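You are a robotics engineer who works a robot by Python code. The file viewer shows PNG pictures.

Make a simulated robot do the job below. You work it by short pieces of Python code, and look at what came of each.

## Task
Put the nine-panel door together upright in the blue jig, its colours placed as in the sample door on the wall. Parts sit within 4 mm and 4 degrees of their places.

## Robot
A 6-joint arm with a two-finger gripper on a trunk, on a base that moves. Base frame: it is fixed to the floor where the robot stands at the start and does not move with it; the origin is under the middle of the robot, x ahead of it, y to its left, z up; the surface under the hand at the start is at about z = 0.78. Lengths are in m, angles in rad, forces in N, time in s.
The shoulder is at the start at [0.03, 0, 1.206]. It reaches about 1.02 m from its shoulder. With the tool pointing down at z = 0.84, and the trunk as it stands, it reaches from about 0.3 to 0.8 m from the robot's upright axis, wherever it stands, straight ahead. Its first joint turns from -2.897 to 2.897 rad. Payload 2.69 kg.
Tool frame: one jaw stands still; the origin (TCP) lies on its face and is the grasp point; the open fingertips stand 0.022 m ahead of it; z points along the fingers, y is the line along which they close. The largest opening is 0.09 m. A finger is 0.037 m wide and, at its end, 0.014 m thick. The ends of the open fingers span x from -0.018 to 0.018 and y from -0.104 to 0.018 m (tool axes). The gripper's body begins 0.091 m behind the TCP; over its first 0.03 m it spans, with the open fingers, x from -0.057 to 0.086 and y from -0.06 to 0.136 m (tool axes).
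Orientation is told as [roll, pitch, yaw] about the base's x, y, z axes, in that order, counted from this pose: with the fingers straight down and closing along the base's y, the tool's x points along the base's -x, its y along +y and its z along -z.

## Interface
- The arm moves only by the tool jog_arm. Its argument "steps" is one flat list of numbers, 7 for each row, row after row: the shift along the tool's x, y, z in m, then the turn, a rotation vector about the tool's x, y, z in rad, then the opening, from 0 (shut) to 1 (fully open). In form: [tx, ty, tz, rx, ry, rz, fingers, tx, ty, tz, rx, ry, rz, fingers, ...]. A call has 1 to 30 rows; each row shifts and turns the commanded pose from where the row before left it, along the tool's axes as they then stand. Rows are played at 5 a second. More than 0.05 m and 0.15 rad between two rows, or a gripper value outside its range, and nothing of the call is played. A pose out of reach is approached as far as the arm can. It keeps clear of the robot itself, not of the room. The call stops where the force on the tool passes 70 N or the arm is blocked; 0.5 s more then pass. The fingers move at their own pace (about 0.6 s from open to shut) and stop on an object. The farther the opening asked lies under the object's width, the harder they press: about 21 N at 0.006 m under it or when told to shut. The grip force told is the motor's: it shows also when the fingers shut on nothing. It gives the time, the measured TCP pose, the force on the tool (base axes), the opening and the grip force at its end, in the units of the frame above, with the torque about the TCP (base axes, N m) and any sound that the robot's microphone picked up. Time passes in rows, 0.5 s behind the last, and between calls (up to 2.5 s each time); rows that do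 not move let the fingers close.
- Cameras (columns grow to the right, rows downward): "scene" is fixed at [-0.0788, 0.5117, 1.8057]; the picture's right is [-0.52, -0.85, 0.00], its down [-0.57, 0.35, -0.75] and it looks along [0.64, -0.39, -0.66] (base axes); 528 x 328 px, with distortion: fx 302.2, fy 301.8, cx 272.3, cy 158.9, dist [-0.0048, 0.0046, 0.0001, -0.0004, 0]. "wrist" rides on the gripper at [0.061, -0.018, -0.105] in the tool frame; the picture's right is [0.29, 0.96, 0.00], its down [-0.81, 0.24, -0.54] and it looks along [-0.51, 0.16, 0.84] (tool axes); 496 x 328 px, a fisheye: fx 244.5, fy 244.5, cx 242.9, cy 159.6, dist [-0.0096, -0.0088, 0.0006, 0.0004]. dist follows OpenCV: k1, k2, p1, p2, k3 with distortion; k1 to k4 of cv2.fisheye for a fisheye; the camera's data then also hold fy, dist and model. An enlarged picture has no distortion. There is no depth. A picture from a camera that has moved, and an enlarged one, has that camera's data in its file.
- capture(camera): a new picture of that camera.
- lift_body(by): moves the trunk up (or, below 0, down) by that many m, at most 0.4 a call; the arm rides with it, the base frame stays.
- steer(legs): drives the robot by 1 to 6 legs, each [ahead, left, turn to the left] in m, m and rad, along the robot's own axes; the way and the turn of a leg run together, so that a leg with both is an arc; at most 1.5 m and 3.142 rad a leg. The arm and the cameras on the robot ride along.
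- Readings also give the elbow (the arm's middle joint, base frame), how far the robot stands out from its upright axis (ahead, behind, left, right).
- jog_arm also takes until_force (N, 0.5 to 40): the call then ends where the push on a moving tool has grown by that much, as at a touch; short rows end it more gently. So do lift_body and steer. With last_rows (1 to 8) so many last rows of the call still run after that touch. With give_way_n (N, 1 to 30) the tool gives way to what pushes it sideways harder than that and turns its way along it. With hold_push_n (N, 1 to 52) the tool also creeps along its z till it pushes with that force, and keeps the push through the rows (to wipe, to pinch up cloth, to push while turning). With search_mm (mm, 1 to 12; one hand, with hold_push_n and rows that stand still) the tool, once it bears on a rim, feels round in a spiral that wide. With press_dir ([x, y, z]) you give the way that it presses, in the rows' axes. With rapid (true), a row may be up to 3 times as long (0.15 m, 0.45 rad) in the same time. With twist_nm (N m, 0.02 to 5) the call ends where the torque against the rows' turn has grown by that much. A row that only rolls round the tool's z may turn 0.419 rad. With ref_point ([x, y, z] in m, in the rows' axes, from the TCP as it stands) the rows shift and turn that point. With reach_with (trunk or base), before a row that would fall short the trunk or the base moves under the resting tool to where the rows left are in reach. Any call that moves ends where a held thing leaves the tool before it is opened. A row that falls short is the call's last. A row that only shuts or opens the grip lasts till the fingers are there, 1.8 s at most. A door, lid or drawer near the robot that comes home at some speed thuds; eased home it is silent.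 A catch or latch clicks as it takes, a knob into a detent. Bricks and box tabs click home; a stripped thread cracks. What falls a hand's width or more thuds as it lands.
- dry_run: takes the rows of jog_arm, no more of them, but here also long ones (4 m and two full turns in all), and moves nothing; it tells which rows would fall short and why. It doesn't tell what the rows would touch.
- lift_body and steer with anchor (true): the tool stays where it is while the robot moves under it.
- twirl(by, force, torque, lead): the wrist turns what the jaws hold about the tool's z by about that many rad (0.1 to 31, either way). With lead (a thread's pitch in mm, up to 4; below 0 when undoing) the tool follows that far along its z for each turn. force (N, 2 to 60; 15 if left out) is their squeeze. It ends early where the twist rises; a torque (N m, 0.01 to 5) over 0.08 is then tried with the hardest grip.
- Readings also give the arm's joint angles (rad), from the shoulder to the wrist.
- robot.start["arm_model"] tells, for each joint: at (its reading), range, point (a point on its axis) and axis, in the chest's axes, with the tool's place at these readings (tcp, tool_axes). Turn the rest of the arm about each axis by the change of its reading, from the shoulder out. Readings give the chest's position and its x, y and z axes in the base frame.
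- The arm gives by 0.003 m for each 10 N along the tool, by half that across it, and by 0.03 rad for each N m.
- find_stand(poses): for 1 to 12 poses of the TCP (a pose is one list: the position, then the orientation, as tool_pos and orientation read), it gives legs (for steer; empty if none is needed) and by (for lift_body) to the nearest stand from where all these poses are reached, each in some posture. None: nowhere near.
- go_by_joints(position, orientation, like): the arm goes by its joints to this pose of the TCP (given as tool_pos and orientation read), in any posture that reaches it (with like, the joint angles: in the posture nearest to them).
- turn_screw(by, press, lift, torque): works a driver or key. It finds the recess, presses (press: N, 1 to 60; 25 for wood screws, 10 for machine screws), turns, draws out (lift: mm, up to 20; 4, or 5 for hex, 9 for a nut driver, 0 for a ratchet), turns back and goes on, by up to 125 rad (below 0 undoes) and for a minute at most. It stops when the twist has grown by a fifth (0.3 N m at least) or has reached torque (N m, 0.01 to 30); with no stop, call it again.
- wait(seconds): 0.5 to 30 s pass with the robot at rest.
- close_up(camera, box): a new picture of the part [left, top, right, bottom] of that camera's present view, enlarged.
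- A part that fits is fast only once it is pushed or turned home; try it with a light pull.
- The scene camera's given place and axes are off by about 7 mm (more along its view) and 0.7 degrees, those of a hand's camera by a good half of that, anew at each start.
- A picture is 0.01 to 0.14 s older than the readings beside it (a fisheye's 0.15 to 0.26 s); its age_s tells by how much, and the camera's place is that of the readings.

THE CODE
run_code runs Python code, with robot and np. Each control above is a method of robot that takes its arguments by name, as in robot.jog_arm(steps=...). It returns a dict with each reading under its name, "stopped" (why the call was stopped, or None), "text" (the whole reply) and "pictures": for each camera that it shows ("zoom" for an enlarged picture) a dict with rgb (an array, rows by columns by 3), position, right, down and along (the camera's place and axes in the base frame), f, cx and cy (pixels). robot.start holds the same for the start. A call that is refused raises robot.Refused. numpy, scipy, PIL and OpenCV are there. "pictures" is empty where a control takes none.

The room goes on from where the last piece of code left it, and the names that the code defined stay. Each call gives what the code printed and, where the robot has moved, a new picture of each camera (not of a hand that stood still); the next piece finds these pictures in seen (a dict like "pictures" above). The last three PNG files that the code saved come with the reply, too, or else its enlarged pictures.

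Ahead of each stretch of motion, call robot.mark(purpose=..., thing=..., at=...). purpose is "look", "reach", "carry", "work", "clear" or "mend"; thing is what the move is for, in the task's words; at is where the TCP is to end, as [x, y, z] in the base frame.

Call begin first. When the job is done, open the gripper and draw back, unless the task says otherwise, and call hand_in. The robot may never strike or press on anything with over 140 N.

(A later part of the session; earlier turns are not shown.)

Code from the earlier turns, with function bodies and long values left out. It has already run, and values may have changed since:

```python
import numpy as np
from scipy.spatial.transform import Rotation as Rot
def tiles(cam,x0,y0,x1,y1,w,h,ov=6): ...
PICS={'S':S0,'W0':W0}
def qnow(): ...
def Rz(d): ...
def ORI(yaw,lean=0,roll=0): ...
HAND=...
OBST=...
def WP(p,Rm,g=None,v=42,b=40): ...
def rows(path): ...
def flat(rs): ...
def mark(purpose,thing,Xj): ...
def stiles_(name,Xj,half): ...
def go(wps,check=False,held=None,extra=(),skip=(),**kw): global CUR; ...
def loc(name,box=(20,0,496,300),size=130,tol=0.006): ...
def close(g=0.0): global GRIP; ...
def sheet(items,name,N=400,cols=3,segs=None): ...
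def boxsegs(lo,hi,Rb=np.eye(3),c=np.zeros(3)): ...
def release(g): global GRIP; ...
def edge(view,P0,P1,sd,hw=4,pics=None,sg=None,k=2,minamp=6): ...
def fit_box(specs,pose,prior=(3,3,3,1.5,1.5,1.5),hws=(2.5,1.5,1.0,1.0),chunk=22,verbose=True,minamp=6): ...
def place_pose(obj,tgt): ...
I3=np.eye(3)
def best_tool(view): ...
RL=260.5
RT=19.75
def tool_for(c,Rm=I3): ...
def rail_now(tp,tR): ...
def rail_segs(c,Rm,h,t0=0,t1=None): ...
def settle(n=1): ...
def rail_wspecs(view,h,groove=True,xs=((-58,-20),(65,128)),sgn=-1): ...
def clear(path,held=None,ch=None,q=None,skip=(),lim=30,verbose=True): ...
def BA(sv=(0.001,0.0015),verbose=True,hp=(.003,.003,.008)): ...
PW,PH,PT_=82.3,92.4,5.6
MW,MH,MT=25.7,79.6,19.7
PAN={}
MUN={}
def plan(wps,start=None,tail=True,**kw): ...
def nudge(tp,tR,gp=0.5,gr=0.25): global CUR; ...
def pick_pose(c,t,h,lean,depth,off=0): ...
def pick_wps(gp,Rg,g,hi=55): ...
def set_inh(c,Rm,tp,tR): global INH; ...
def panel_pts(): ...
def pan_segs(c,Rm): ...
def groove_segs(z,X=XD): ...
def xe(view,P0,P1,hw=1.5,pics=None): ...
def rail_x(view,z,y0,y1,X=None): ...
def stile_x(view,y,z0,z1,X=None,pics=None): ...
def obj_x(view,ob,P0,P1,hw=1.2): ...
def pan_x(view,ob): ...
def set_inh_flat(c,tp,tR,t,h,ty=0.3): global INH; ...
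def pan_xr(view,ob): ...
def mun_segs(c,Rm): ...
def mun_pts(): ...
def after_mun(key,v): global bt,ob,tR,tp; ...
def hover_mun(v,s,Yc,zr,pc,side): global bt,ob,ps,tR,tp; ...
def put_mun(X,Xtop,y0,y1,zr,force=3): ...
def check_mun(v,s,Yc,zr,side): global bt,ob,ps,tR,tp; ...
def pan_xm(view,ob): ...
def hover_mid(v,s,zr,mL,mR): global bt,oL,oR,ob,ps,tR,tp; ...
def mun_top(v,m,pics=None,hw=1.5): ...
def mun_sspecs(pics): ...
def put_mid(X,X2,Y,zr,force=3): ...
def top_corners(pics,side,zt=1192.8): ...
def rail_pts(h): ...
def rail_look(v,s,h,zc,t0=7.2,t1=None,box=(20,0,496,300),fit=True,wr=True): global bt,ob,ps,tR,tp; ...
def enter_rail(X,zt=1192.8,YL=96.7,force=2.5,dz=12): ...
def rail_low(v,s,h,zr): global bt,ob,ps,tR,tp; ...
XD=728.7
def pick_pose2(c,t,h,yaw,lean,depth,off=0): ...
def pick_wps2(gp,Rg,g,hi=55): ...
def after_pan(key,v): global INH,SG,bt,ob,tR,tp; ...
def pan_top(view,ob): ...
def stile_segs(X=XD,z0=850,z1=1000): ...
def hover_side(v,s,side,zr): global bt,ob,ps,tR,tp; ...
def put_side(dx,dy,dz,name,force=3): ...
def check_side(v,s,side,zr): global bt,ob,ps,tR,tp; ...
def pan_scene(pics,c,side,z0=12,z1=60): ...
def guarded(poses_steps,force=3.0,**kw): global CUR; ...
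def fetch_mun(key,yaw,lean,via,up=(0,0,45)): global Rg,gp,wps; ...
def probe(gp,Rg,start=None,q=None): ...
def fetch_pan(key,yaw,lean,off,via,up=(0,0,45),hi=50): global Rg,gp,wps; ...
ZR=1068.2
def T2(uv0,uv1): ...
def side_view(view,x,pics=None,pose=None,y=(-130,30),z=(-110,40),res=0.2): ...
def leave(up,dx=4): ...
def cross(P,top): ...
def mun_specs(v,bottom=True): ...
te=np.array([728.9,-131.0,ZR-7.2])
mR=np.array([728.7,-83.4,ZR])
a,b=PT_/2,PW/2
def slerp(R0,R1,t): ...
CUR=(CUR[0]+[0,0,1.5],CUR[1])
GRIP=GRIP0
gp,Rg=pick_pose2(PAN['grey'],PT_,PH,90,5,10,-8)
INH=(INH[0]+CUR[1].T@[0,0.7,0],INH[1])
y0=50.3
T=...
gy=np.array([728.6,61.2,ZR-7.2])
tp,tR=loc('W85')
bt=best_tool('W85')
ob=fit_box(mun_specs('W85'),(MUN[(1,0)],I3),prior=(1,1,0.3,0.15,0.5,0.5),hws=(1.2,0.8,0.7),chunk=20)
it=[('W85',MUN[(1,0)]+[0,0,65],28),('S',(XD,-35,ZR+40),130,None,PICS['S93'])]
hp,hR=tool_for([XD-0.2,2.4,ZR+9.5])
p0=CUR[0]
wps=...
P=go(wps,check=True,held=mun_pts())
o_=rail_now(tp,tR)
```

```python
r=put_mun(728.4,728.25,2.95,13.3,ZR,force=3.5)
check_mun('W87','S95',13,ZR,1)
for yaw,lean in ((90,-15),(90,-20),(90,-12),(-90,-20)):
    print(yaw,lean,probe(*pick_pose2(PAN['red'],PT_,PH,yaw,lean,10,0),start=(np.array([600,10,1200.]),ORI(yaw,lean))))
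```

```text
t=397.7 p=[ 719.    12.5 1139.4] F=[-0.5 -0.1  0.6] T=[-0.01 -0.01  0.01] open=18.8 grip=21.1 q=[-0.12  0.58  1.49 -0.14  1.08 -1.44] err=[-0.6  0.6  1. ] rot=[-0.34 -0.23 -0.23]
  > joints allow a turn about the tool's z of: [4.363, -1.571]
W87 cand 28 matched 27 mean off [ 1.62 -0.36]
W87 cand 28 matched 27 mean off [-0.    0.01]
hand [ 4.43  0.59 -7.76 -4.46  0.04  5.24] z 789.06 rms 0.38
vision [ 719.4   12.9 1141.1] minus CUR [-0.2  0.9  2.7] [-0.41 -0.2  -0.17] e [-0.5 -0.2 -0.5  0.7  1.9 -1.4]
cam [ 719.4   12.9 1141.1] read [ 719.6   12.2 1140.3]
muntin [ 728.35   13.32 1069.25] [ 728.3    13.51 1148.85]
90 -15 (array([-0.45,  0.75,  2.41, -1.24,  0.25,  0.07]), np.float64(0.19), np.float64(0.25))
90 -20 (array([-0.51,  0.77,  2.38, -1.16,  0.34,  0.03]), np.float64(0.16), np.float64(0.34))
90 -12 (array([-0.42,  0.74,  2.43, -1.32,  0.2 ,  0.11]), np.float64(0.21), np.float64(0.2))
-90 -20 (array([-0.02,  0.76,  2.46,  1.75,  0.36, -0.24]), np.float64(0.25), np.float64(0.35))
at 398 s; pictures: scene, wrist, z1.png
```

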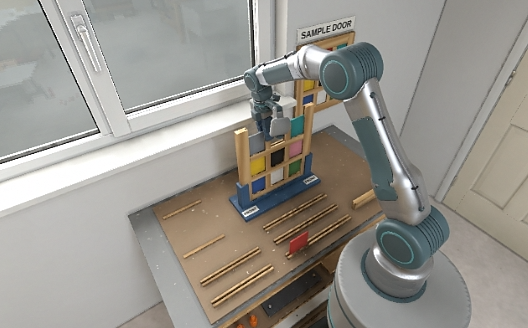

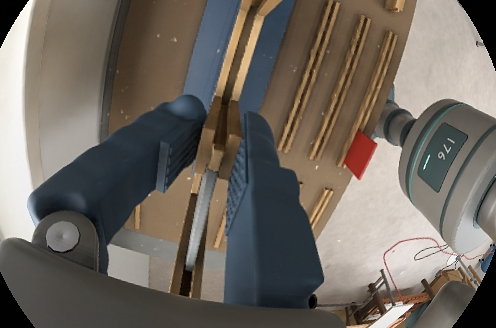

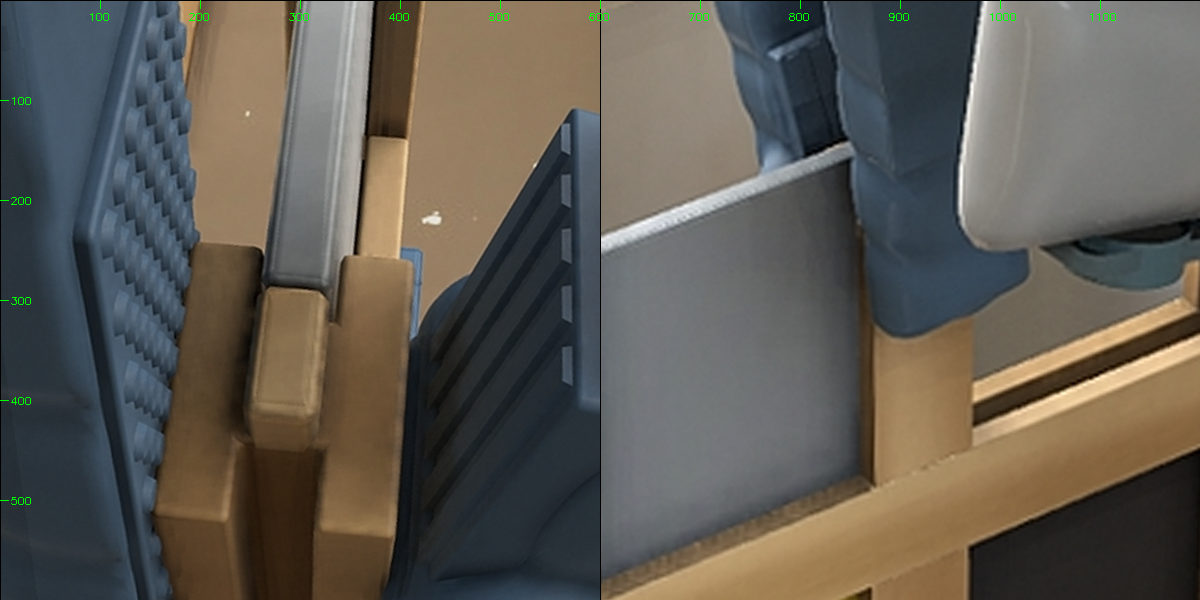

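```python
OBST['munL']=((718.5,0.5,ZR),(739,26.5,ZR+86));mL=np.array([728.4,13.4,ZR]);mR=np.array([728.3,-83.45,ZR])
P=fetch_pan('red',90,-15,0,[[570,35,1190]],up=(0,0,68),hi=85)
assert cross(P,ZR+86)>15 and len(P)<=31
txt=robot.dry_run(steps=flat(rows(P)))['text'];print(txt);assert 'every row' in txt
mark('clear','muntin',wps[1]['p'])
release(0.4)
mark('reach','red panel',gp)
r=go(wps);r=close()
after_pan('red','W88');pan_top('W88',ob)
stiles_('S96',(729,-35,ZR+40),120)
it=[('W88',PAN['red']+[0,-20,80],50,(0,-1,0)),('S',(XD,-35,ZR+40),120,None,PICS['S96'])]
ps=sheet(it,'z1.png',N=700,cols=2,segs=pan_segs(*ob)+mun_segs(mL,I3)+mun_segs(mR,I3))
hp,hR=tool_for([728.3,-35.0,ZR+89.5]);p0=CUR[0]
wps=[WP(p0+[0,0,18],CUR[1],v=14,b=5),WP(p0+[4,-3,120],CUR[1],v=42,b=50),WP([600,-22,hp[2]+16],hR,b=60),WP(hp+[-4,0,24],hR,b=20),WP(hp+[0,0,7],hR,v=18,b=4),WP(hp,hR,v=6)]
P=go(wps,check=True,held=panel_pts());print(hp);clear([(hp+[0,0,-97],hR)],q=np.array([0,0.6,1.5,-0.3,1.1,-1.4]),lim=50);
```

```text
rows 20
ikerr 0.0001 qmin [-0.46  0.22  1.42 -1.24  0.25 -1.47] qmax [-0.11  0.75  2.46 -0.13  1.21  0.07] dq 0.18 {('fing', 'row'): (5, 0), ('fing', 'munL'): (-2, 0), ('tip', 'row'): (7, 0), ('tip', 'munL'): (0, 0), ('tip', 'p_red'): (1, 20), ('fing', 'p_red'): (-1, 20)}
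tips over the top by 19.5
every row is in reach
t=398.3 p=[ 718.9   12.6 1139. ] F=[-0.  -0.3  0.5] T=[-0.01  0.02  0.01] open=36.1 grip=0.1 q=[-0.12  0.58  1.49 -0.14  1.08 -1.44] err=[-0.8  0.7  0.6] rot=[-0.34 -0.11 -0.24]
  > mean force: [0.18, 0.05, 0.1]
  > joints allow a turn about the tool's z of: [4.363, -1.571]
t=402.6 p=[425.1  75.7 873.4] F=[-0.3  0.8  0.4] T=[0.   0.01 0.  ] open=21.9 grip=0.1 q=[-0.46  0.74  2.42 -1.23  0.26  0.06] err=[-1.2 -0.1  1.4] rot=[-0.01  0.28  0.12]
  > joints allow a turn about the tool's z of: [2.967, -2.967]
t=404.0 p=[425.   75.8 873.4] F=[ 0.6 -0.5 -0.4] T=[-0.03 -0.06 -0.05] open=6.0 grip=20.4 q=[-0.46  0.74  2.42 -1.24  0.26  0.07] err=[-1.3  0.   1.4] rot=[-0.07  0.06  0.01]
  > mean force: [0.27, -0.09, 0.11]
  > joints allow a turn about the tool's z of: [2.967, -3.142]
W88 cand 5 matched 5 mean off [0.27 1.64]
W88 cand 4 matched 4 mean off [-0. -0.]
hand [ 4.42  0.59 -7.76 -4.47  0.07  5.23] z 789.08 rms 0.38
vision [426.2  76.2 873.1] minus CUR [-0.1  0.4  1. ] [-0.09  0.1   0.01] e [ 1.2 -0.3 -1.7  0.6  2.1  0.8]
cam [426.2  76.2 873.1] read [425.5  75.6 874.3]
face y was -0.39
INH [-21.72  -2.39  81.19]
top -Y [[(-0.2, 56), (0.1, -38)], [(-0.65, 17), (-0.3, -40)]] top +Y [[(-0.1, -61), (0.3, 21)], [(-0.75, 38), (-0.4, -45)]]
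 ends [(-1.1, -34), (-0.7, 25)] [(-1.35, -8), (-0.85, 44)]
rows 18
ikerr 0.0001 qmin [-0.45  0.19  1.29 -1.23  0.26 -1.49] qmax [-0.09  0.74  2.45 -0.27  1.36  0.05] dq 0.25 {('held', 'bench'): (1, 0), ('held', 'row2'): (14, 18), ('held', 'munR'): (3, 18), ('held', 'row'): (13, 18), ('held', 'munL'): (3, 18)}
[ 726.422   -34.8548 1241.7572]
ikerr 0.0000 qmin [-0.09  0.61  1.45 -0.29  1.11 -1.41] qmax [-0.09  0.61  1.45 -0.29  1.11 -1.41] dq 0 {('fing', 'row2'): (39, 0), ('fing', 'munR'): (20, 0), ('fing', 'row'): (33, 0), ('fing', 'munL'): (17, 0), ('tip', 'door'): (50, 0), ('tip', 'row2'): (31, 0), ('tip', 'munR'): (12, 0), ('tip', 'row'): (36, 0), ('tip', 'munL'): (17, 0)}
at 404 s; pictures: scene, wrist, z1.png
```

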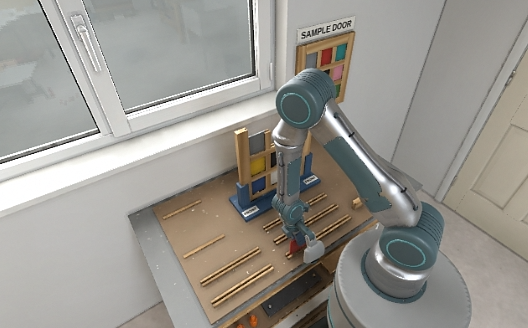

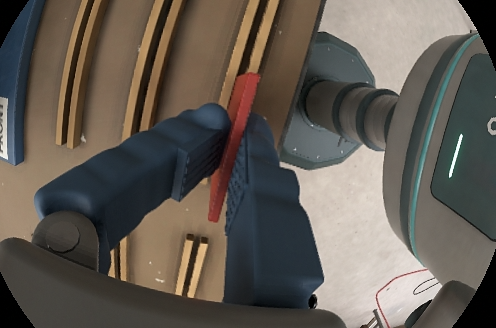

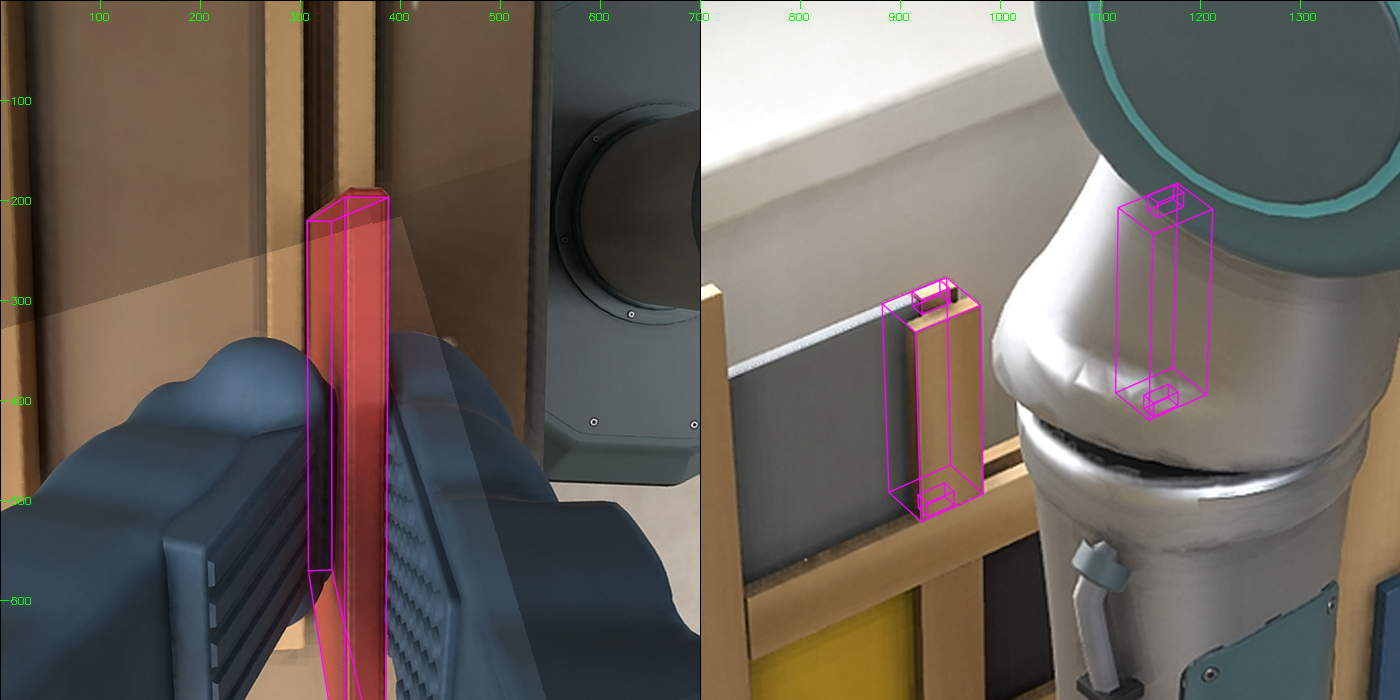

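```python
INH=(INH[0]+CUR[1].T@[0,-1.0,0],INH[1])
hp,hR=tool_for([728.4,-35.0,ZR+89.8])
wps=[WP(p0+[0,0,18],CUR[1],v=14,b=5),WP(p0+[4,-3,120],CUR[1],v=42,b=50),WP([600,-22,hp[2]+18],hR,b=60),WP(hp+[-4,0,26],hR,b=20),WP(hp+[0,0,7],hR,v=18,b=4),WP(hp,hR,v=6)]
mark('carry','red panel',hp+[0,0,-97])
r=go(wps)
hover_mid('W89','S97',ZR,mL,mR)
mun_top('W89',mR);pan_top('W89',ob)
for m in (mL,mR):
    o=fit_box(mun_sspecs(PICS['S97']),(m,I3),prior=(0.5,1.5,0.05,0.1,0.5,0.5),hws=(1.5,1,1),chunk=20,verbose=False);print((o[0]+o[1]@[0,0,MH]).round(2))
print('scene panel edges',[edge('S',ob[0]+ob[1]@[x,y,3],ob[0]+ob[1]@[x,y,30],(0,1,0),hw=2.5,k=1,pics=PICS['S97']) for x,y in ((-2.8,-b),(2.8,b))],'bottom',edge('S',ob[0]+ob[1]@[-2.8,-20,0],ob[0]+ob[1]@[-2.8,25,0],(0,0,1),hw=3,k=1,pics=PICS['S97']))
```

```text
t=408.5 p=[ 725.2  -32.5 1239.9] F=[-0.  -0.6 -0.4] T=[ 0.01  0.02 -0.03] open=6.0 grip=20.5 q=[-0.1   0.52  1.32 -0.27  1.32 -1.46] err=[-1.3  1.3 -2.2] rot=[ 0.07 -0.13  0.05]
  > joints allow a turn about the tool's z of: [4.363, -1.396]
W89 cand 26 matched 25 mean off [1.48 0.84]
W89 cand 26 matched 25 mean off [ 0.03 -0.01]
hand [ 4.44  0.58 -7.75 -4.47  0.06  5.22] z 789.08 rms 0.38
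vision [ 725.9  -33.1 1241.5] minus CUR [-0.7  0.8 -0.5] [ 0.03 -0.13 -0.01] e [-1.8 -1.6 -1.   0.9 -0.1  0.4]
cam [ 725.9  -33.1 1241.5] read [ 725.7  -32.7 1240.8]
panel [ 727.93  -34.15 1157.47] [ 0.03 -0.13 -0.01]
near edge low None high (-0.95, 8) top near (-0.2, 50) top far (-0.1, -54) (-0.75, 49)
 ends [(-0.5, 50), (-0.2, -51), (0.15, 46)] [(-0.55, -8), (-0.05, 32)]
muntin top [728.3  -83.45] [(0.0, 18), (-0.5, 24)] [[(0.15, 32)], [(0.2, 56)], [], [(0.0, -27)]]
top -Y [[(-0.2, 49), (0.1, -49)], [(-0.6, 45), (-0.2, -38)]] top +Y [[(-0.1, -55), (0.3, 31)], [(-0.75, 50), (-0.3, -38)]]
 ends [(-0.5, 50), (-0.2, -51)] [(-0.55, -8), (-0.05, 32)]
[ 728.33   13.41 1147.8 ]
[ 728.54  -83.34 1147.8 ]
scene panel edges [[(1.4, -69)], [(0.45, 41)]] bottom [(1.8, -49)]
at 409 s; pictures: scene, wrist, z1.png, z2.png
```

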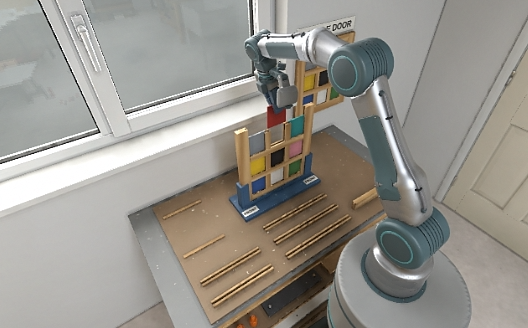

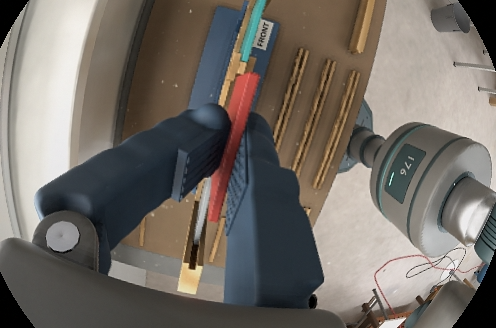

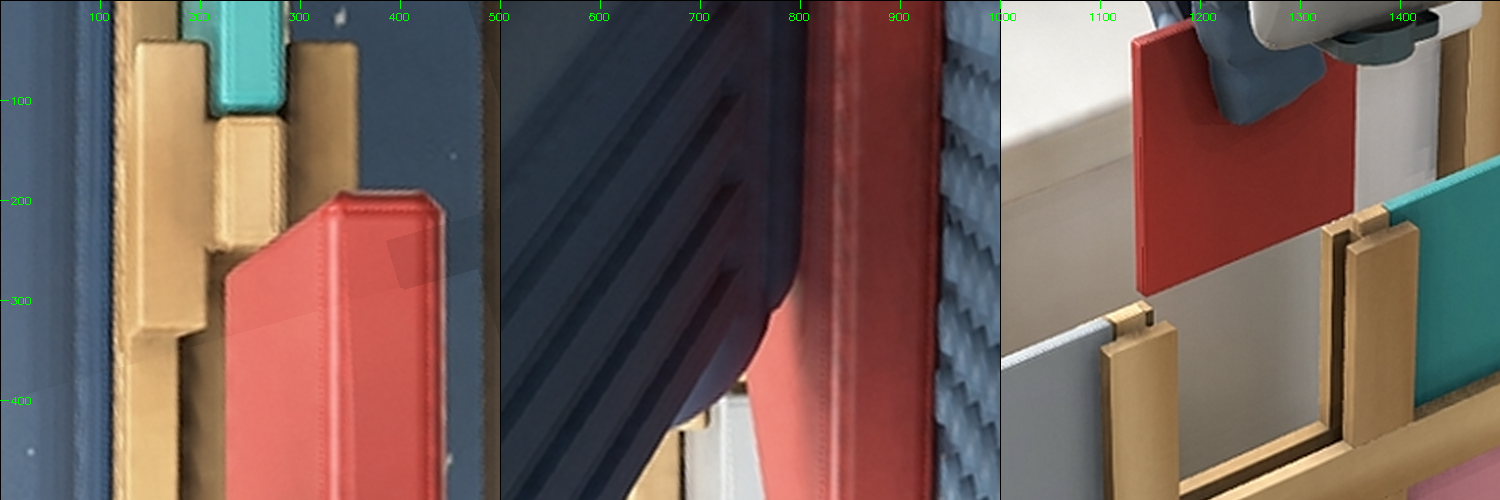

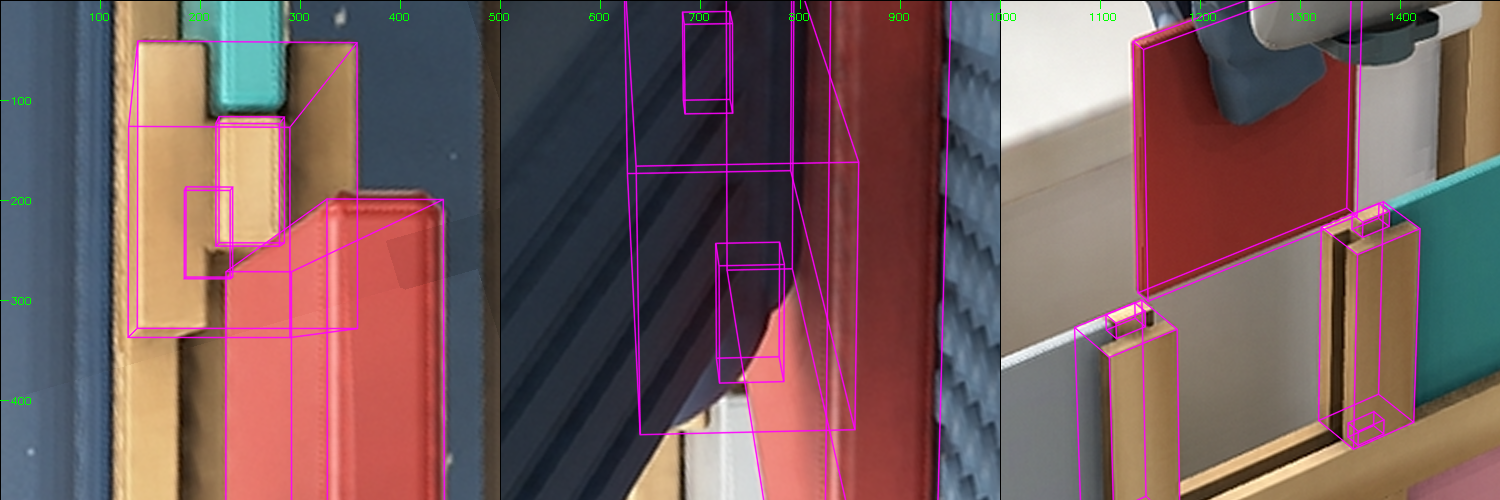

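```python
import inspect
print(ob, ZR, GRIP, CUR)
print(OBST)
from PIL import Image
Image.fromarray(np.zeros((8,8,3),np.uint8)).save('z1.png')
```

```text
(array([ 727.93  ,  -34.1546, 1157.4684]), array([[ 1.    ,  0.0001, -0.0023],
       [-0.0001,  1.    , -0.0006],
       [ 0.0023,  0.0006,  1.    ]])) 1068.2 0.0 (array([ 726.5206,  -33.8548, 1242.0562]), array([[ 0.003 , -1.    , -0.0055],
       [-0.9656, -0.0015, -0.2602],
       [ 0.2602,  0.0061, -0.9655]]))
{'wall': ((990, -2000, 0), (1200, 2000, 2000)), 'sill': ((938, -300, 1038), (1000, 1500, 1075)), 'sample': ((970, -710, 915), (1000, -325, 1315)), 'postL': ((713, 112, 780), (748, 152, 937.5)), 'postR': ((713, -222, 780), (748, -182, 937.5)), 'jigbase': ((658, -243, 780), (808, 171, 819.5)), 'bench': ((362, -660, 0), (990, 560, 788.5)), 'toprail': ((438, -520, 785), (462, -238, 833.5)), 'stileL': ((719, 96, 807), (740, 141, 1193)), 'stileR': ((719, -211, 807), (740, -166.5, 1193)), 'door': ((718, -167, 807), (740, 96, 1068.5)), 'row2': ((726, -173, 1061.2), (733, -89.5, 1153.7)), 'munR': ((718.5, -96.5, 1068.2), (739, -70.5, 1154.2)), 'row': ((726, 19, 1061.2), (733, 103, 1153.7)), 'munL': ((718.5, 0.5, 1068.2), (739, 26.5, 1154.2))}
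at 409 s; pictures: z1.png
```

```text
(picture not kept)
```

```python
ob=(np.array([728.0,-33.9,1157.7]),ob[1])
r=put_mid(728.3,728.45,-35.0,ZR,force=3.5)
print(r['stopped'])
```

```text
t=414.5 p=[ 727.2  -33.7 1143.6] F=[ 0.5 -0.4  2. ] T=[0.06 0.04 0.01] open=6.0 grip=19.5 q=[-0.1   0.6   1.47 -0.29  1.1  -1.4 ] err=[ 0.   1.2 -0.8] rot=[ 0.1  -0.37  0.07]
  > joints allow a turn about the tool's z of: [4.363, -1.571]
None
at 415 s; pictures: scene, wrist
```

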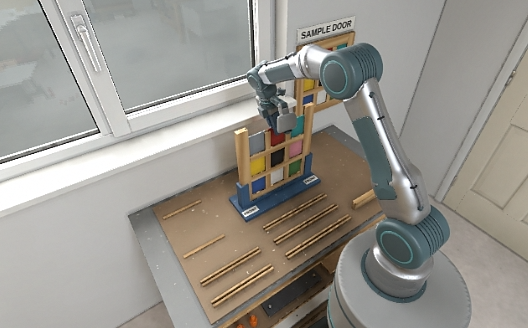

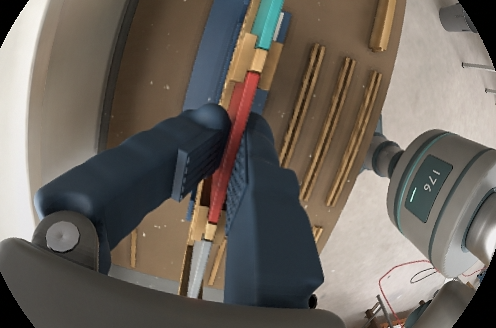

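```python
tp,tR=loc('W90')
print(rail_now(tp,tR)[0], rail_now(*CUR)[0])
PICS['S98']=stiles_('S98',(729,-35,1120),150);pc=PICS['S98']
segs=[]
for Yc in (61.2,-35,-131):
    segs+=boxsegs((np.array([728.5,Yc,1061.0]),I3),PT_/2,PW/2,PH) if False else []
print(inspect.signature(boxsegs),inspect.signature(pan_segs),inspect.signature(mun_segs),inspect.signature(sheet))
it=[('S',(729,45,1120),65,None,pc),('S',(729,-35,1110),65,None,pc),('S',(729,-120,1120),65,None,pc),('W90',(729,-85,1150),35)]
ps=sheet(it,'z1.png',N=500,cols=2)
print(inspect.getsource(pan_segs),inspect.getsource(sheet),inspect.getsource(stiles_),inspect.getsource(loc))
```

```text
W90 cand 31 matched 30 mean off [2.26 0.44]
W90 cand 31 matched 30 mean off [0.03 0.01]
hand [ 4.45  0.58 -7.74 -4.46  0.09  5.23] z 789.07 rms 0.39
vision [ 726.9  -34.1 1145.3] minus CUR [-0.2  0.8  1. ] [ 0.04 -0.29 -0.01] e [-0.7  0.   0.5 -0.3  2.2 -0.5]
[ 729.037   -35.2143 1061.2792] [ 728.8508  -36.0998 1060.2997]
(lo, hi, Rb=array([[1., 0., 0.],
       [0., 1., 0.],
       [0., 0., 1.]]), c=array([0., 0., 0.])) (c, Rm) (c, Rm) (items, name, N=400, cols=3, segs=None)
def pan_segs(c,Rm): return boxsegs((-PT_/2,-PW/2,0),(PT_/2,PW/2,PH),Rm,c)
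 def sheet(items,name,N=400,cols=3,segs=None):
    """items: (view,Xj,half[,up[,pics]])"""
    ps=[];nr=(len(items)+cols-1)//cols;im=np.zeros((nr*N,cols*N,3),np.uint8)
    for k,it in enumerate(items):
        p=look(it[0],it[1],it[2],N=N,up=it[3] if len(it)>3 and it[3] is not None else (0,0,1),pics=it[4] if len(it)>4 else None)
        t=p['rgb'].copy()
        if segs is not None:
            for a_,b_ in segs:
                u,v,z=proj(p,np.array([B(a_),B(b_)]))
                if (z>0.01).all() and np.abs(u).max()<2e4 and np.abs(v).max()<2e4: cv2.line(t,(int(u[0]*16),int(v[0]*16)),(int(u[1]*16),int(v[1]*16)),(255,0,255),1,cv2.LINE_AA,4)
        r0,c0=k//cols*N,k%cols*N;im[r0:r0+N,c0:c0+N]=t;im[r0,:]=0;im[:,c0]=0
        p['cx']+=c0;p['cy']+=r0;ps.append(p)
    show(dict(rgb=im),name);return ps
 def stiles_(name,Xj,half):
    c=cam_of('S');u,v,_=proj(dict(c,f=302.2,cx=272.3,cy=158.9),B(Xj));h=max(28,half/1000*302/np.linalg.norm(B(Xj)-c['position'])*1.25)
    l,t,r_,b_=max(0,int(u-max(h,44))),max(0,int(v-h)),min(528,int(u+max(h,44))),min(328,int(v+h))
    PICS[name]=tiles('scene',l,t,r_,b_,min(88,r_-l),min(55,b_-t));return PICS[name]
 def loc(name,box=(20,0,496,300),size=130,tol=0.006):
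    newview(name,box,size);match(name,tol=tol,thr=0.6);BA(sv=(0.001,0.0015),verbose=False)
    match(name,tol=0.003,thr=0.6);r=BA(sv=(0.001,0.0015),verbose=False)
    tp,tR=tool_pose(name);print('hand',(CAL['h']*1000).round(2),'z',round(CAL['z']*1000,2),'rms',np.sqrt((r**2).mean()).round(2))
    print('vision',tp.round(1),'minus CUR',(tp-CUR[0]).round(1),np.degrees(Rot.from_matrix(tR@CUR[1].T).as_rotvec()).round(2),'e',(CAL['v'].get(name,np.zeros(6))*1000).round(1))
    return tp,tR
at 415 s; pictures: z1.png
```

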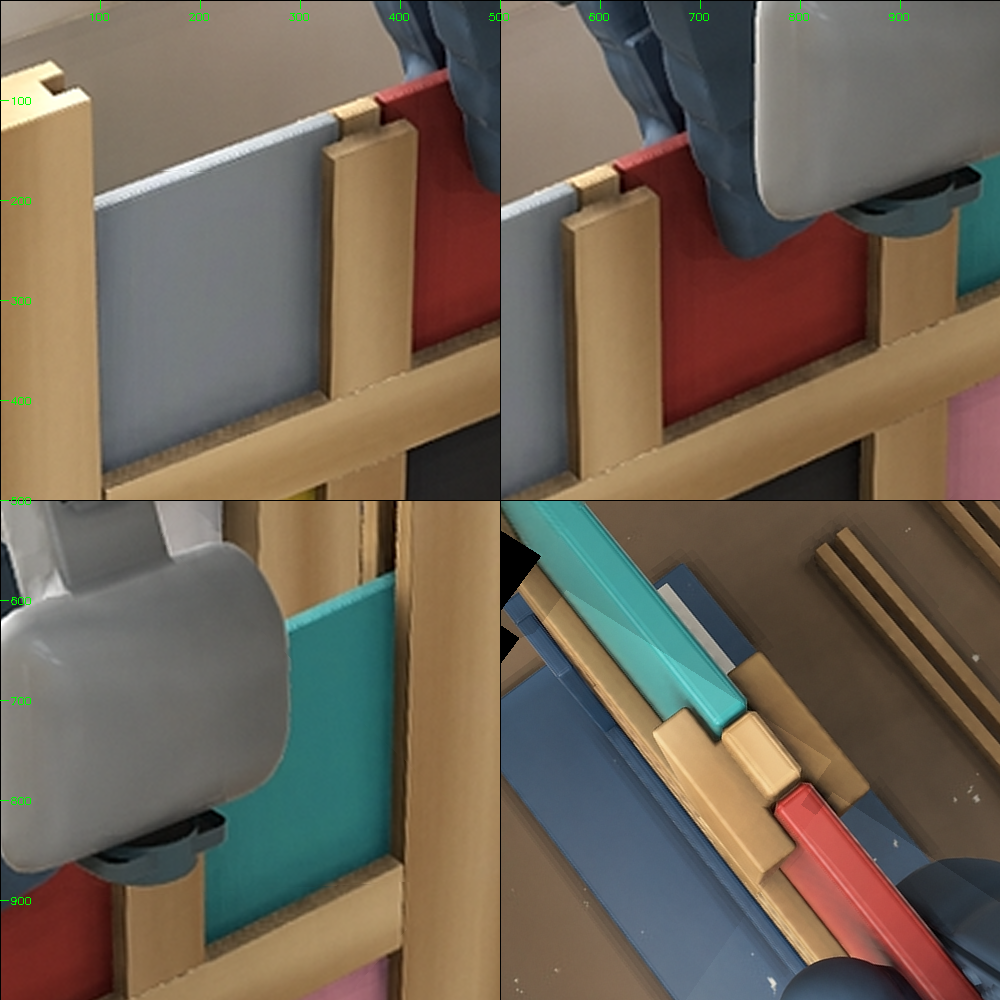

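```python
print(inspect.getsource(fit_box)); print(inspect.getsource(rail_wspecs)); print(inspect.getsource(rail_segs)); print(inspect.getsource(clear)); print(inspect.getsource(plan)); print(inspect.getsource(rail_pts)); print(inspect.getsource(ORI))
PICS['S99']=tiles('scene',335,150,423,225,66,46);pc=PICS['S99']
c0=(np.array([450,-378,789.6]),I3)
it=[('S',(450,-378,810),150,None,pc),('S',(450,-260,810),50,None,pc),('W90',(450,-300,810),100)]
ps=sheet(it,'z1.png',N=500);ps=sheet(it,'z2.png',N=500,segs=rail_segs(*c0,44.5,7.2,44.5))
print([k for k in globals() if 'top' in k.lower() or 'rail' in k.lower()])
```

```text
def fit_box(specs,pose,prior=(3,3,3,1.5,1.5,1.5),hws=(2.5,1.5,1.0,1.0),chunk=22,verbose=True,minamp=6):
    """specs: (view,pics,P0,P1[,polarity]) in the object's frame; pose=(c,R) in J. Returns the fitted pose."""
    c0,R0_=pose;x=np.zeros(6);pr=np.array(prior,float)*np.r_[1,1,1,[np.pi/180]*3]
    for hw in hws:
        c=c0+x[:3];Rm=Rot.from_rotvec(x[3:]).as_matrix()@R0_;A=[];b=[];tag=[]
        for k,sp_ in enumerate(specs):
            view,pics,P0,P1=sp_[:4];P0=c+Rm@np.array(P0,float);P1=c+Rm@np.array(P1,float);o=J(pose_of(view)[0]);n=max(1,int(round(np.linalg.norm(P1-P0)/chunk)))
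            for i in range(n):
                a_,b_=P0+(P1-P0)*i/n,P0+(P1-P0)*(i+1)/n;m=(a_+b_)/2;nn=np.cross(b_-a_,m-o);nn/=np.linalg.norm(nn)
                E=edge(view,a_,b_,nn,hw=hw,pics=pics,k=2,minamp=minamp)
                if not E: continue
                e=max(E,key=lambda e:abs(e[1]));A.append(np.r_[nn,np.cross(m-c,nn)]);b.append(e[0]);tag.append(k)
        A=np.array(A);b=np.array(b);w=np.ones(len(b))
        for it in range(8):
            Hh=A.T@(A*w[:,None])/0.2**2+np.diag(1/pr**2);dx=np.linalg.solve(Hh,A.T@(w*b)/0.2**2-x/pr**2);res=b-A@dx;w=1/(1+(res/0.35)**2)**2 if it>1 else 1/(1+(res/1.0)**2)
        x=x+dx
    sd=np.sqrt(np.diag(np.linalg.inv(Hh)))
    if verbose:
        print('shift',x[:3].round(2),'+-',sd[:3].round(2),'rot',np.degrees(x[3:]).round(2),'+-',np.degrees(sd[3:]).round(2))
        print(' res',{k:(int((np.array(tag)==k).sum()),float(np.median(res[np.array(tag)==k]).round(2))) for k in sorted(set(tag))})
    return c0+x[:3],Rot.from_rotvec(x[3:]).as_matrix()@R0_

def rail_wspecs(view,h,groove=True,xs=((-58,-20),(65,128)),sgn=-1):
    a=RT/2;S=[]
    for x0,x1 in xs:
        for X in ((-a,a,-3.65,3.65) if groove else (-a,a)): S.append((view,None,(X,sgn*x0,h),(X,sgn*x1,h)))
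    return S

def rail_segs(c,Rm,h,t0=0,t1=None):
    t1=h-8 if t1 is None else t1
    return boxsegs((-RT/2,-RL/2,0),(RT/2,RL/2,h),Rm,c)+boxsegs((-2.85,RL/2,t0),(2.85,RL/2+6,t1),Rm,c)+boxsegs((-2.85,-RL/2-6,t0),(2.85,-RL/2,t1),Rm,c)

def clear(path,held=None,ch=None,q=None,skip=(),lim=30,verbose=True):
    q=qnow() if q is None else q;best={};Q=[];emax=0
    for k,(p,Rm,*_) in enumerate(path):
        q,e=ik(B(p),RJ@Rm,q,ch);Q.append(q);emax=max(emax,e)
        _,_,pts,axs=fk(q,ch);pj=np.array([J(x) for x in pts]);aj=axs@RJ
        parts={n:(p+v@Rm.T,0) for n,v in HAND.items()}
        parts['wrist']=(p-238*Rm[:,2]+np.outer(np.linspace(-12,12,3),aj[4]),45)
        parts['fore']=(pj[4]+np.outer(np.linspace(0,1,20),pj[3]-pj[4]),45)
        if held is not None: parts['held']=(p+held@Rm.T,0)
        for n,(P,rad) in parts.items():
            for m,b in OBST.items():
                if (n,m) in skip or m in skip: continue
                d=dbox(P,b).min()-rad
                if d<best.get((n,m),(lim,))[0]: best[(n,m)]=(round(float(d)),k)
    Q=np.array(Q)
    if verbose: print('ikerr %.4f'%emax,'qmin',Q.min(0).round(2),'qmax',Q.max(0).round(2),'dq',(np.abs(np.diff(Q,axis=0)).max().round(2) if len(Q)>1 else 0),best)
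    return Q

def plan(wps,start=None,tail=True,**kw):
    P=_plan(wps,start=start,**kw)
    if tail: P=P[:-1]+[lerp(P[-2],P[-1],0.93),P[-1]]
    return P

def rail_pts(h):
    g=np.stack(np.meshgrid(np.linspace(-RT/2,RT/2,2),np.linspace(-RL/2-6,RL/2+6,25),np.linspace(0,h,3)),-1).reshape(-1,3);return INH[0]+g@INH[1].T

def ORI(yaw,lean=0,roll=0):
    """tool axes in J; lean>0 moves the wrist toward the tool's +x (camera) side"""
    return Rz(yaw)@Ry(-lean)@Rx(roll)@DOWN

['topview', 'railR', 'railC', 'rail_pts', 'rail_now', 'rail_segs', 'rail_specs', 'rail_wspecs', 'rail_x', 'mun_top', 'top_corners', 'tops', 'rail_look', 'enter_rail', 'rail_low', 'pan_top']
at 415 s; pictures: z1.png, z2.png
```

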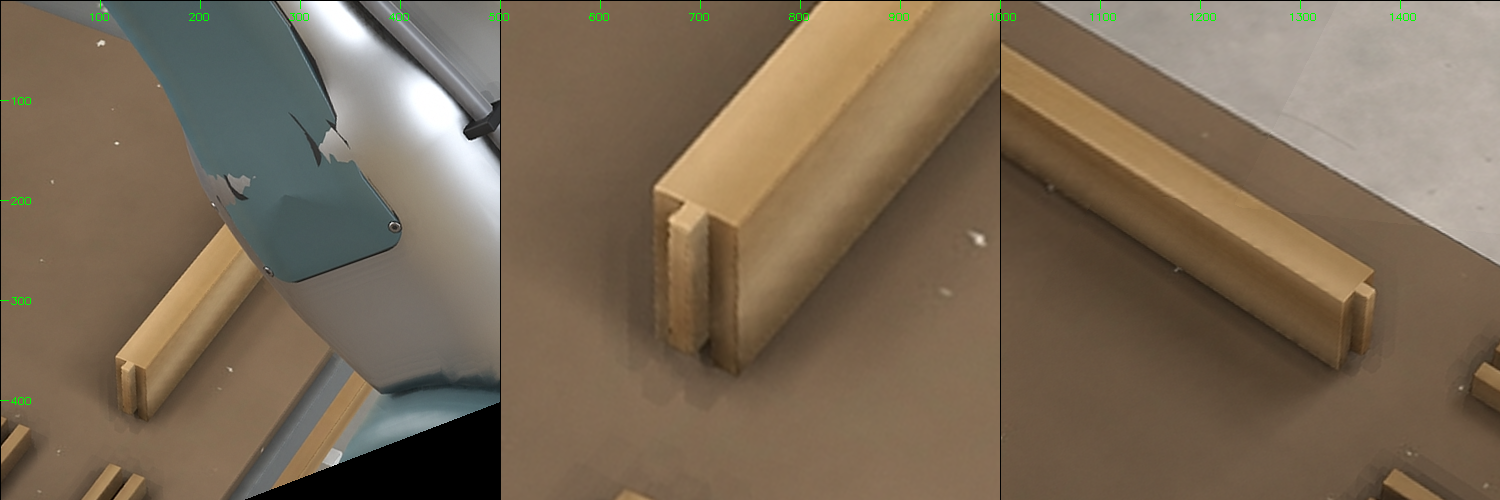

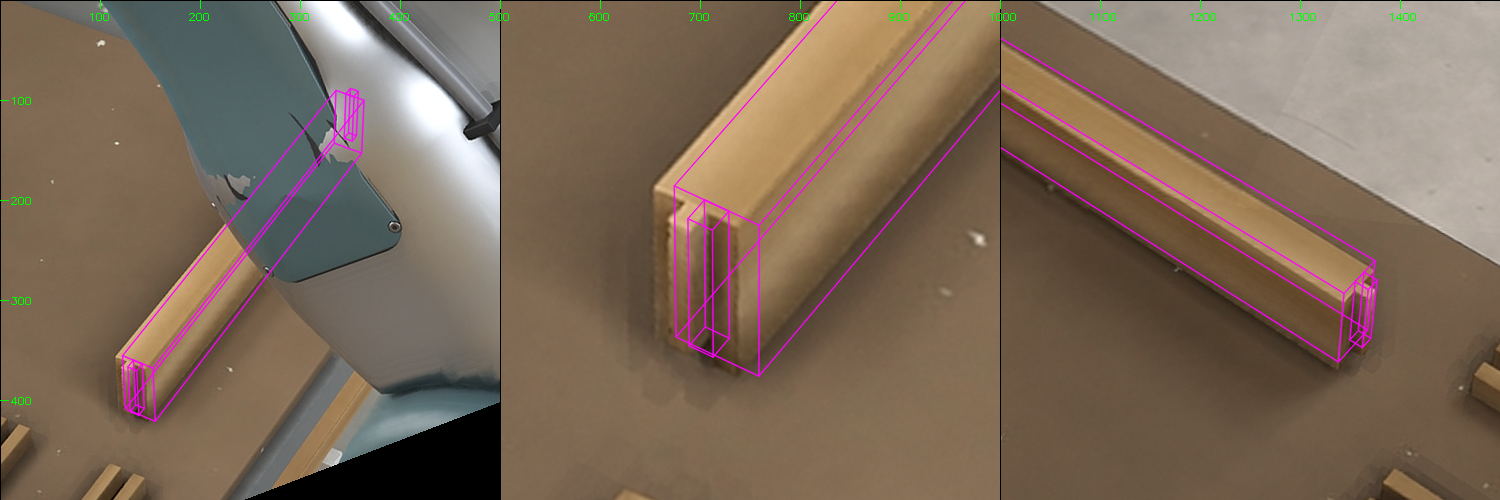

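```python
a,l,h=RT/2,RL/2,44.5
c1=(np.array([454.3,-379.5,789.6]),I3)
sp=[('S',pc,(a,l-3,h),(a,l-120,h)),('S',pc,(-a,l-3,0),(-a,l-110,0)),('S',pc,(a,l,4),(a,l,h-3)),
    ('W90',None,(-a,l-3,h),(-a,l-150,h)),('W90',None,(a,l-3,0),(a,l-150,0)),('W90',None,(a,l-3,h),(a,l-150,h)),('W90',None,(a,l,3),(a,l,h-3))]
TR=fit_box(sp,c1,prior=(2,2,0.3,0.05,0.2,1.0),hws=(2.5,1.8,1.2,1))
print(TR[0].round(2),np.degrees(Rot.from_matrix(TR[1]).as_rotvec()).round(2))
it=[('S',(454,-320,810),90,None,pc),('S',(454,-260,810),40,None,pc),('W90',(454,-330,810),110),('W90',(454,-255,810),40)]
ps=sheet(it,'z1.png',N=500,cols=2,segs=rail_segs(*TR,44.5,7.2,44.5))
print(qnow())
```

```text
shift [-1.87 -1.27 -0.32] +- [0.13 0.32 0.11] rot [ 0.    0.04 -0.39] +- [0.05 0.13 0.08]
 res {0: (5, -0.14), 1: (5, 0.1), 2: (2, -0.03), 3: (7, 0.22), 4: (6, -0.24), 5: (7, 0.01)}
[ 452.43 -380.77  789.28] [ 0.    0.04 -0.39]
[-0.096  0.597  1.466 -0.293  1.105 -1.401]
at 415 s; pictures: z1.png
```

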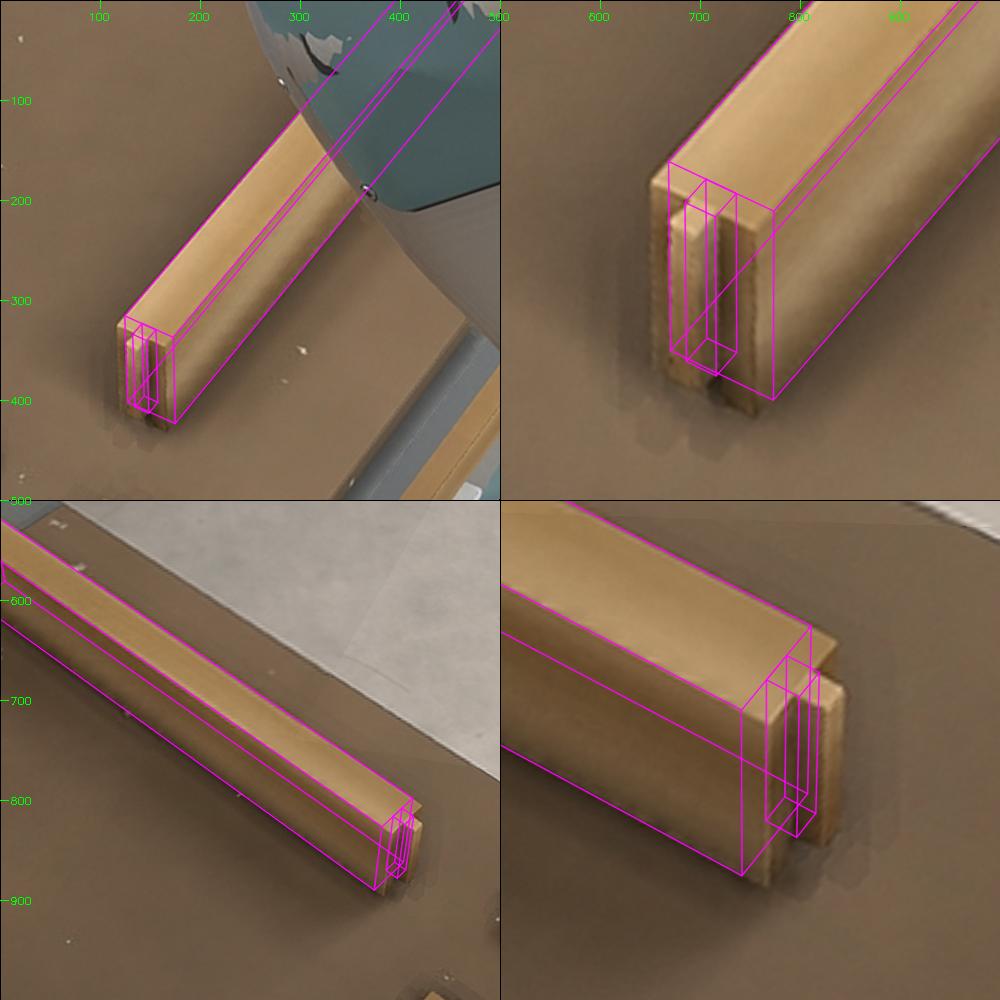

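```python
c1=(np.array([452.4,-375.0,789.4]),Rz(-0.39))
sp2=sp+[('S',pc,(-a,l,4),(-a,l,h-3)),('W90',None,(-a+0.5,l,h),(-4,l,h)),('W90',None,(-2.85,l+6,12),(-2.85,l+6,h-3))]
TR=fit_box(sp2,c1,prior=(2,2,0.3,0.05,0.2,1.0),hws=(1.8,1.2,1))
print(TR[0].round(2),np.degrees(Rot.from_matrix(TR[1]).as_rotvec()).round(2))
ps=sheet(it,'z1.png',N=500,cols=2,segs=rail_segs(*TR,44.5,7.2,44.5))
print(HAND.keys()); print({k:(v.min(0).round(0),v.max(0).round(0)) for k,v in HAND.items()})
print(robot.start['arm_model'])
```

```text
shift [ 0.07 -0.47 -0.15] +- [0.12 0.12 0.11] rot [0.01 0.05 0.01] +- [0.05 0.13 0.06]
 res {0: (5, -0.14), 1: (5, 0.15), 2: (2, 0.05), 3: (7, 0.2), 4: (6, -0.23), 5: (7, -0.0), 6: (2, -0.06), 7: (2, -0.06), 8: (1, -0.1), 9: (1, 0.69)}
[ 452.47 -375.47  789.25] [ 0.01  0.05 -0.38]
dict_keys(['body', 'cam', 'pod', 'neck', 'fing', 'tip'])
{'body': (array([ -57.,  -65., -150.]), array([ 57.,  60., -91.])), 'cam': (array([  45.,  -40., -135.]), array([ 86.,   5., -91.])), 'pod': (array([ -42.,   60., -185.]), array([ 42., 145., -85.])), 'neck': (array([ -45.,  -45., -200.]), array([  45.,   45., -150.])), 'fing': (array([-18., -55., -90.]), array([18., 26., -5.])), 'tip': (array([-18.,   1.,   0.]), array([18., 15., 22.]))}
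{'at': [0.33528, 0.44698, 0.0, 1.92737, 0.0007, 0.7655, -0.3358], 'range': [[-2.86234, 2.86234], [-1.46608, 2.05949], [0.0, 0.0], [0.03491, 2.56563], [-2.86234, 2.86234], [-2.00713, 2.00713], [-3.00197, 3.00197]], 'point': [[0.0271, 0.0009, -0.1724], [0.0267, 0.001, 0.0007], [0.076, -0.0162, 0.1106], [0.2249, -0.0681, 0.35], [0.3305, -0.1049, 0.2915], [0.4979, -0.1632, 0.1088], [0.4982, -0.1633, 0.0388]], 'axis': [[0.0028, -0.0008, -1.0], [0.3291, 0.9443, 0.0001], [0.0, 0.0, 0.0], [0.3291, 0.9443, 0.0001], [0.6574, -0.229, -0.7179], [0.3295, 0.9441, 0.0005], [0.0045, -0.001, -1.0]], 'slides': [False, False, False, False, False, False, False], 'tcp': [0.4989, -0.1635, -0.1292], 'tool_axes': [[-1.0, 0.0, -0.0045], [0.0, 1.0, -0.001], [0.0045, -0.001, -1.0]]}
at 415 s; pictures: z1.png
```

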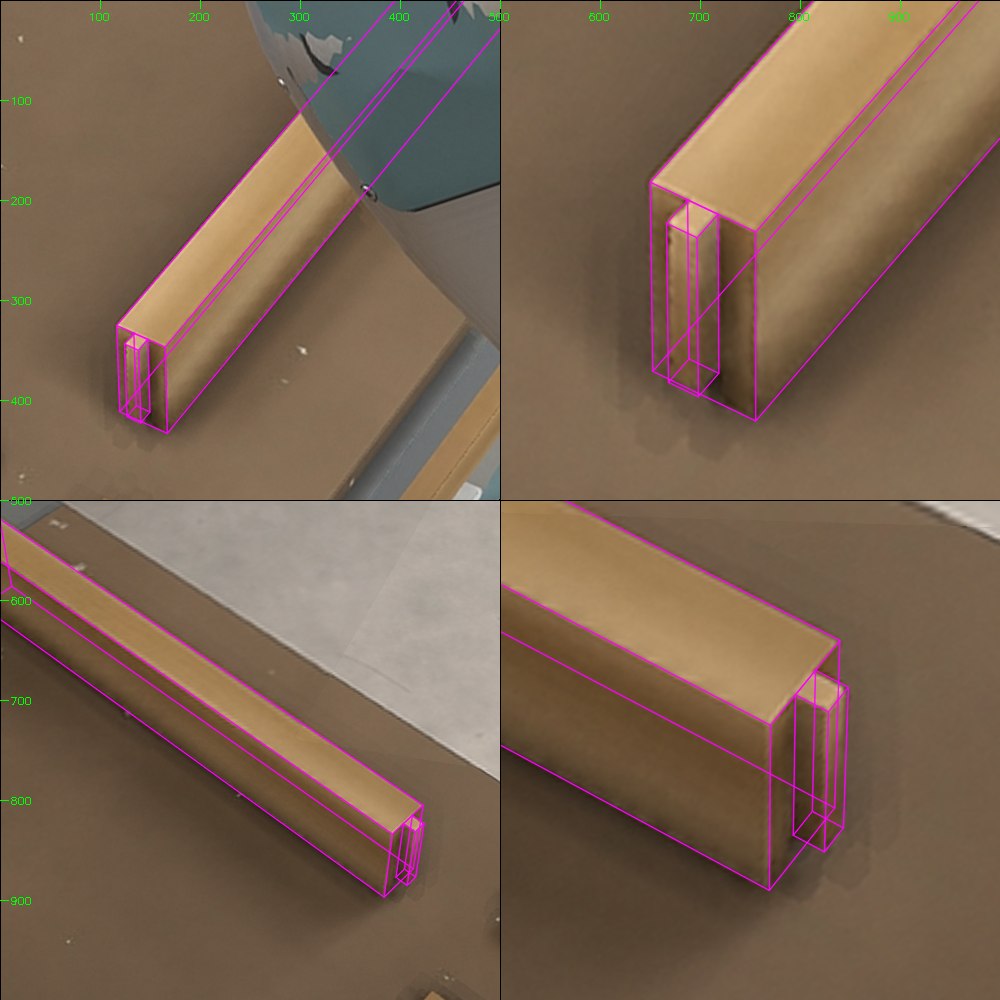

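```python
OBST['toprail']=((441,-513,785),(464,-238,834))
OBST['row3']=((725,-173,1061),(733,103,1154.5))
gp,Rg=pick_pose2([452.47,-375.5,789.5],RT,44.5,-90.38,0,14)
print(gp)
G0=GRIP;GRIP=0.24
wps=leave(np.array([0,0,68]))+[WP([610,-125,1195],ORI(25,-6),g=0.3,b=70),WP([500,-310,1020],ORI(-52,0),g=0.42,b=70)]+pick_wps2(gp,Rg,0.42,hi=50)
P=go(wps,check=True,w=0.147,acc=0.6,skip=('row2','row','munL','munR'))
cross(P,ZR+86)
for k,(p_,R_,g_) in enumerate(P): print(k,p_.round(0),round(np.degrees(np.arctan2(-R_[1,0],-R_[0,0]))),round(g_,2))
GRIP=G0
Image.fromarray(np.zeros((8,8,3),np.uint8)).save('z1.png')
```

```text
[ 462.295 -375.5    820.   ]
rows 29
ikerr 0.0001 qmin [-0.09  0.37  1.38 -0.29  0.33 -1.43] qmax [0.77 0.98 1.95 0.   1.25 0.75] dq 0.11 {('fing', 'row3'): (-3, 0), ('tip', 'row3'): (-1, 0), ('tip', 'toprail'): (-1, 28), ('fing', 'toprail'): (-3, 28), ('tip', 'bench'): (9, 29)}
tips over the top by 22.1
0 [ 727.  -35. 1144.] 90 0.24
1 [ 723.  -35. 1154.] 90 0.24
2 [ 723.  -35. 1182.] 90 0.24
3 [ 720.  -37. 1211.] 89 0.24
4 [ 706.  -48. 1210.] 81 0.25
5 [ 692.  -59. 1208.] 73 0.26
6 [ 678.  -70. 1206.] 64 0.26
7 [ 664.  -81. 1203.] 56 0.27
8 [ 650.  -93. 1201.] 48 0.28
9 [ 636. -104. 1199.] 40 0.29
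10 [ 622. -116. 1195.] 32 0.29
11 [ 609. -130. 1187.] 24 0.3
12 [ 597. -147. 1173.] 16 0.31
13 [ 585. -167. 1156.] 8 0.33
14 [ 574. -186. 1137.] -1 0.34
15 [ 562. -206. 1118.] -9 0.35
16 [ 550. -226. 1100.] -17 0.37
17 [ 539. -245. 1081.] -25 0.38
18 [ 527. -265. 1063.] -33 0.39
19 [ 515. -284. 1044.] -41 0.4
20 [ 505. -303. 1022.] -50 0.41
21 [ 496. -319.  996.] -58 0.42
22 [ 488. -334.  966.] -66 0.42
23 [ 481. -348.  934.] -74 0.42
24 [ 474. -362.  902.] -82 0.42
25 [ 468. -373.  871.] -89 0.42
26 [ 466. -376.  845.] -90 0.42
27 [ 465. -376.  826.] -90 0.42
28 [ 462. -376.  820.] -90 0.42
29 [ 462. -376.  820.] -90 0.42
at 415 s; pictures: z1.png
```

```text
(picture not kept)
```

```python
mark('clear','red panel',CUR[0]+[0,0,68])
r=release(0.24)
mark('reach','top rail',gp)
wps=leave(np.array([0,0,68]))+[WP([610,-125,1195],ORI(25,-6),g=0.3,b=70),WP([500,-310,1020],ORI(-52,0),g=0.42,b=70)]+pick_wps2(gp,Rg,0.42,hi=50)
r=go(wps,w=0.147,acc=0.55)
print(r['stopped'])
```

```text
t=415.1 p=[ 726.6  -33.7 1141.8] F=[-0.9  0.1  0.1] T=[ 0.02  0.02 -0.02] open=22.1 grip=0.1 q=[-0.1   0.6   1.47 -0.3   1.1  -1.4 ] err=[-0.6  1.2 -2.6] rot=[-0.01 -0.1   0.  ]
  > mean force: [-0.21, 0.13, 1.39]
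  > joints allow a turn about the tool's z of: [4.363, -1.571]
t=421.8 p=[ 461.5 -376.2  818.6] F=[-0.5 -0.4 -0.1] T=[-0.01  0.01  0.01] open=38.1 grip=0.0 q=[0.77 0.97 1.85 0.01 0.32 0.73] err=[-0.8 -0.7 -1.4] rot=[ 0.06 -0.23  0.38]
  > joints allow a turn about the tool's z of: [2.269, -3.665]
None
at 422 s; pictures: scene, wrist
```

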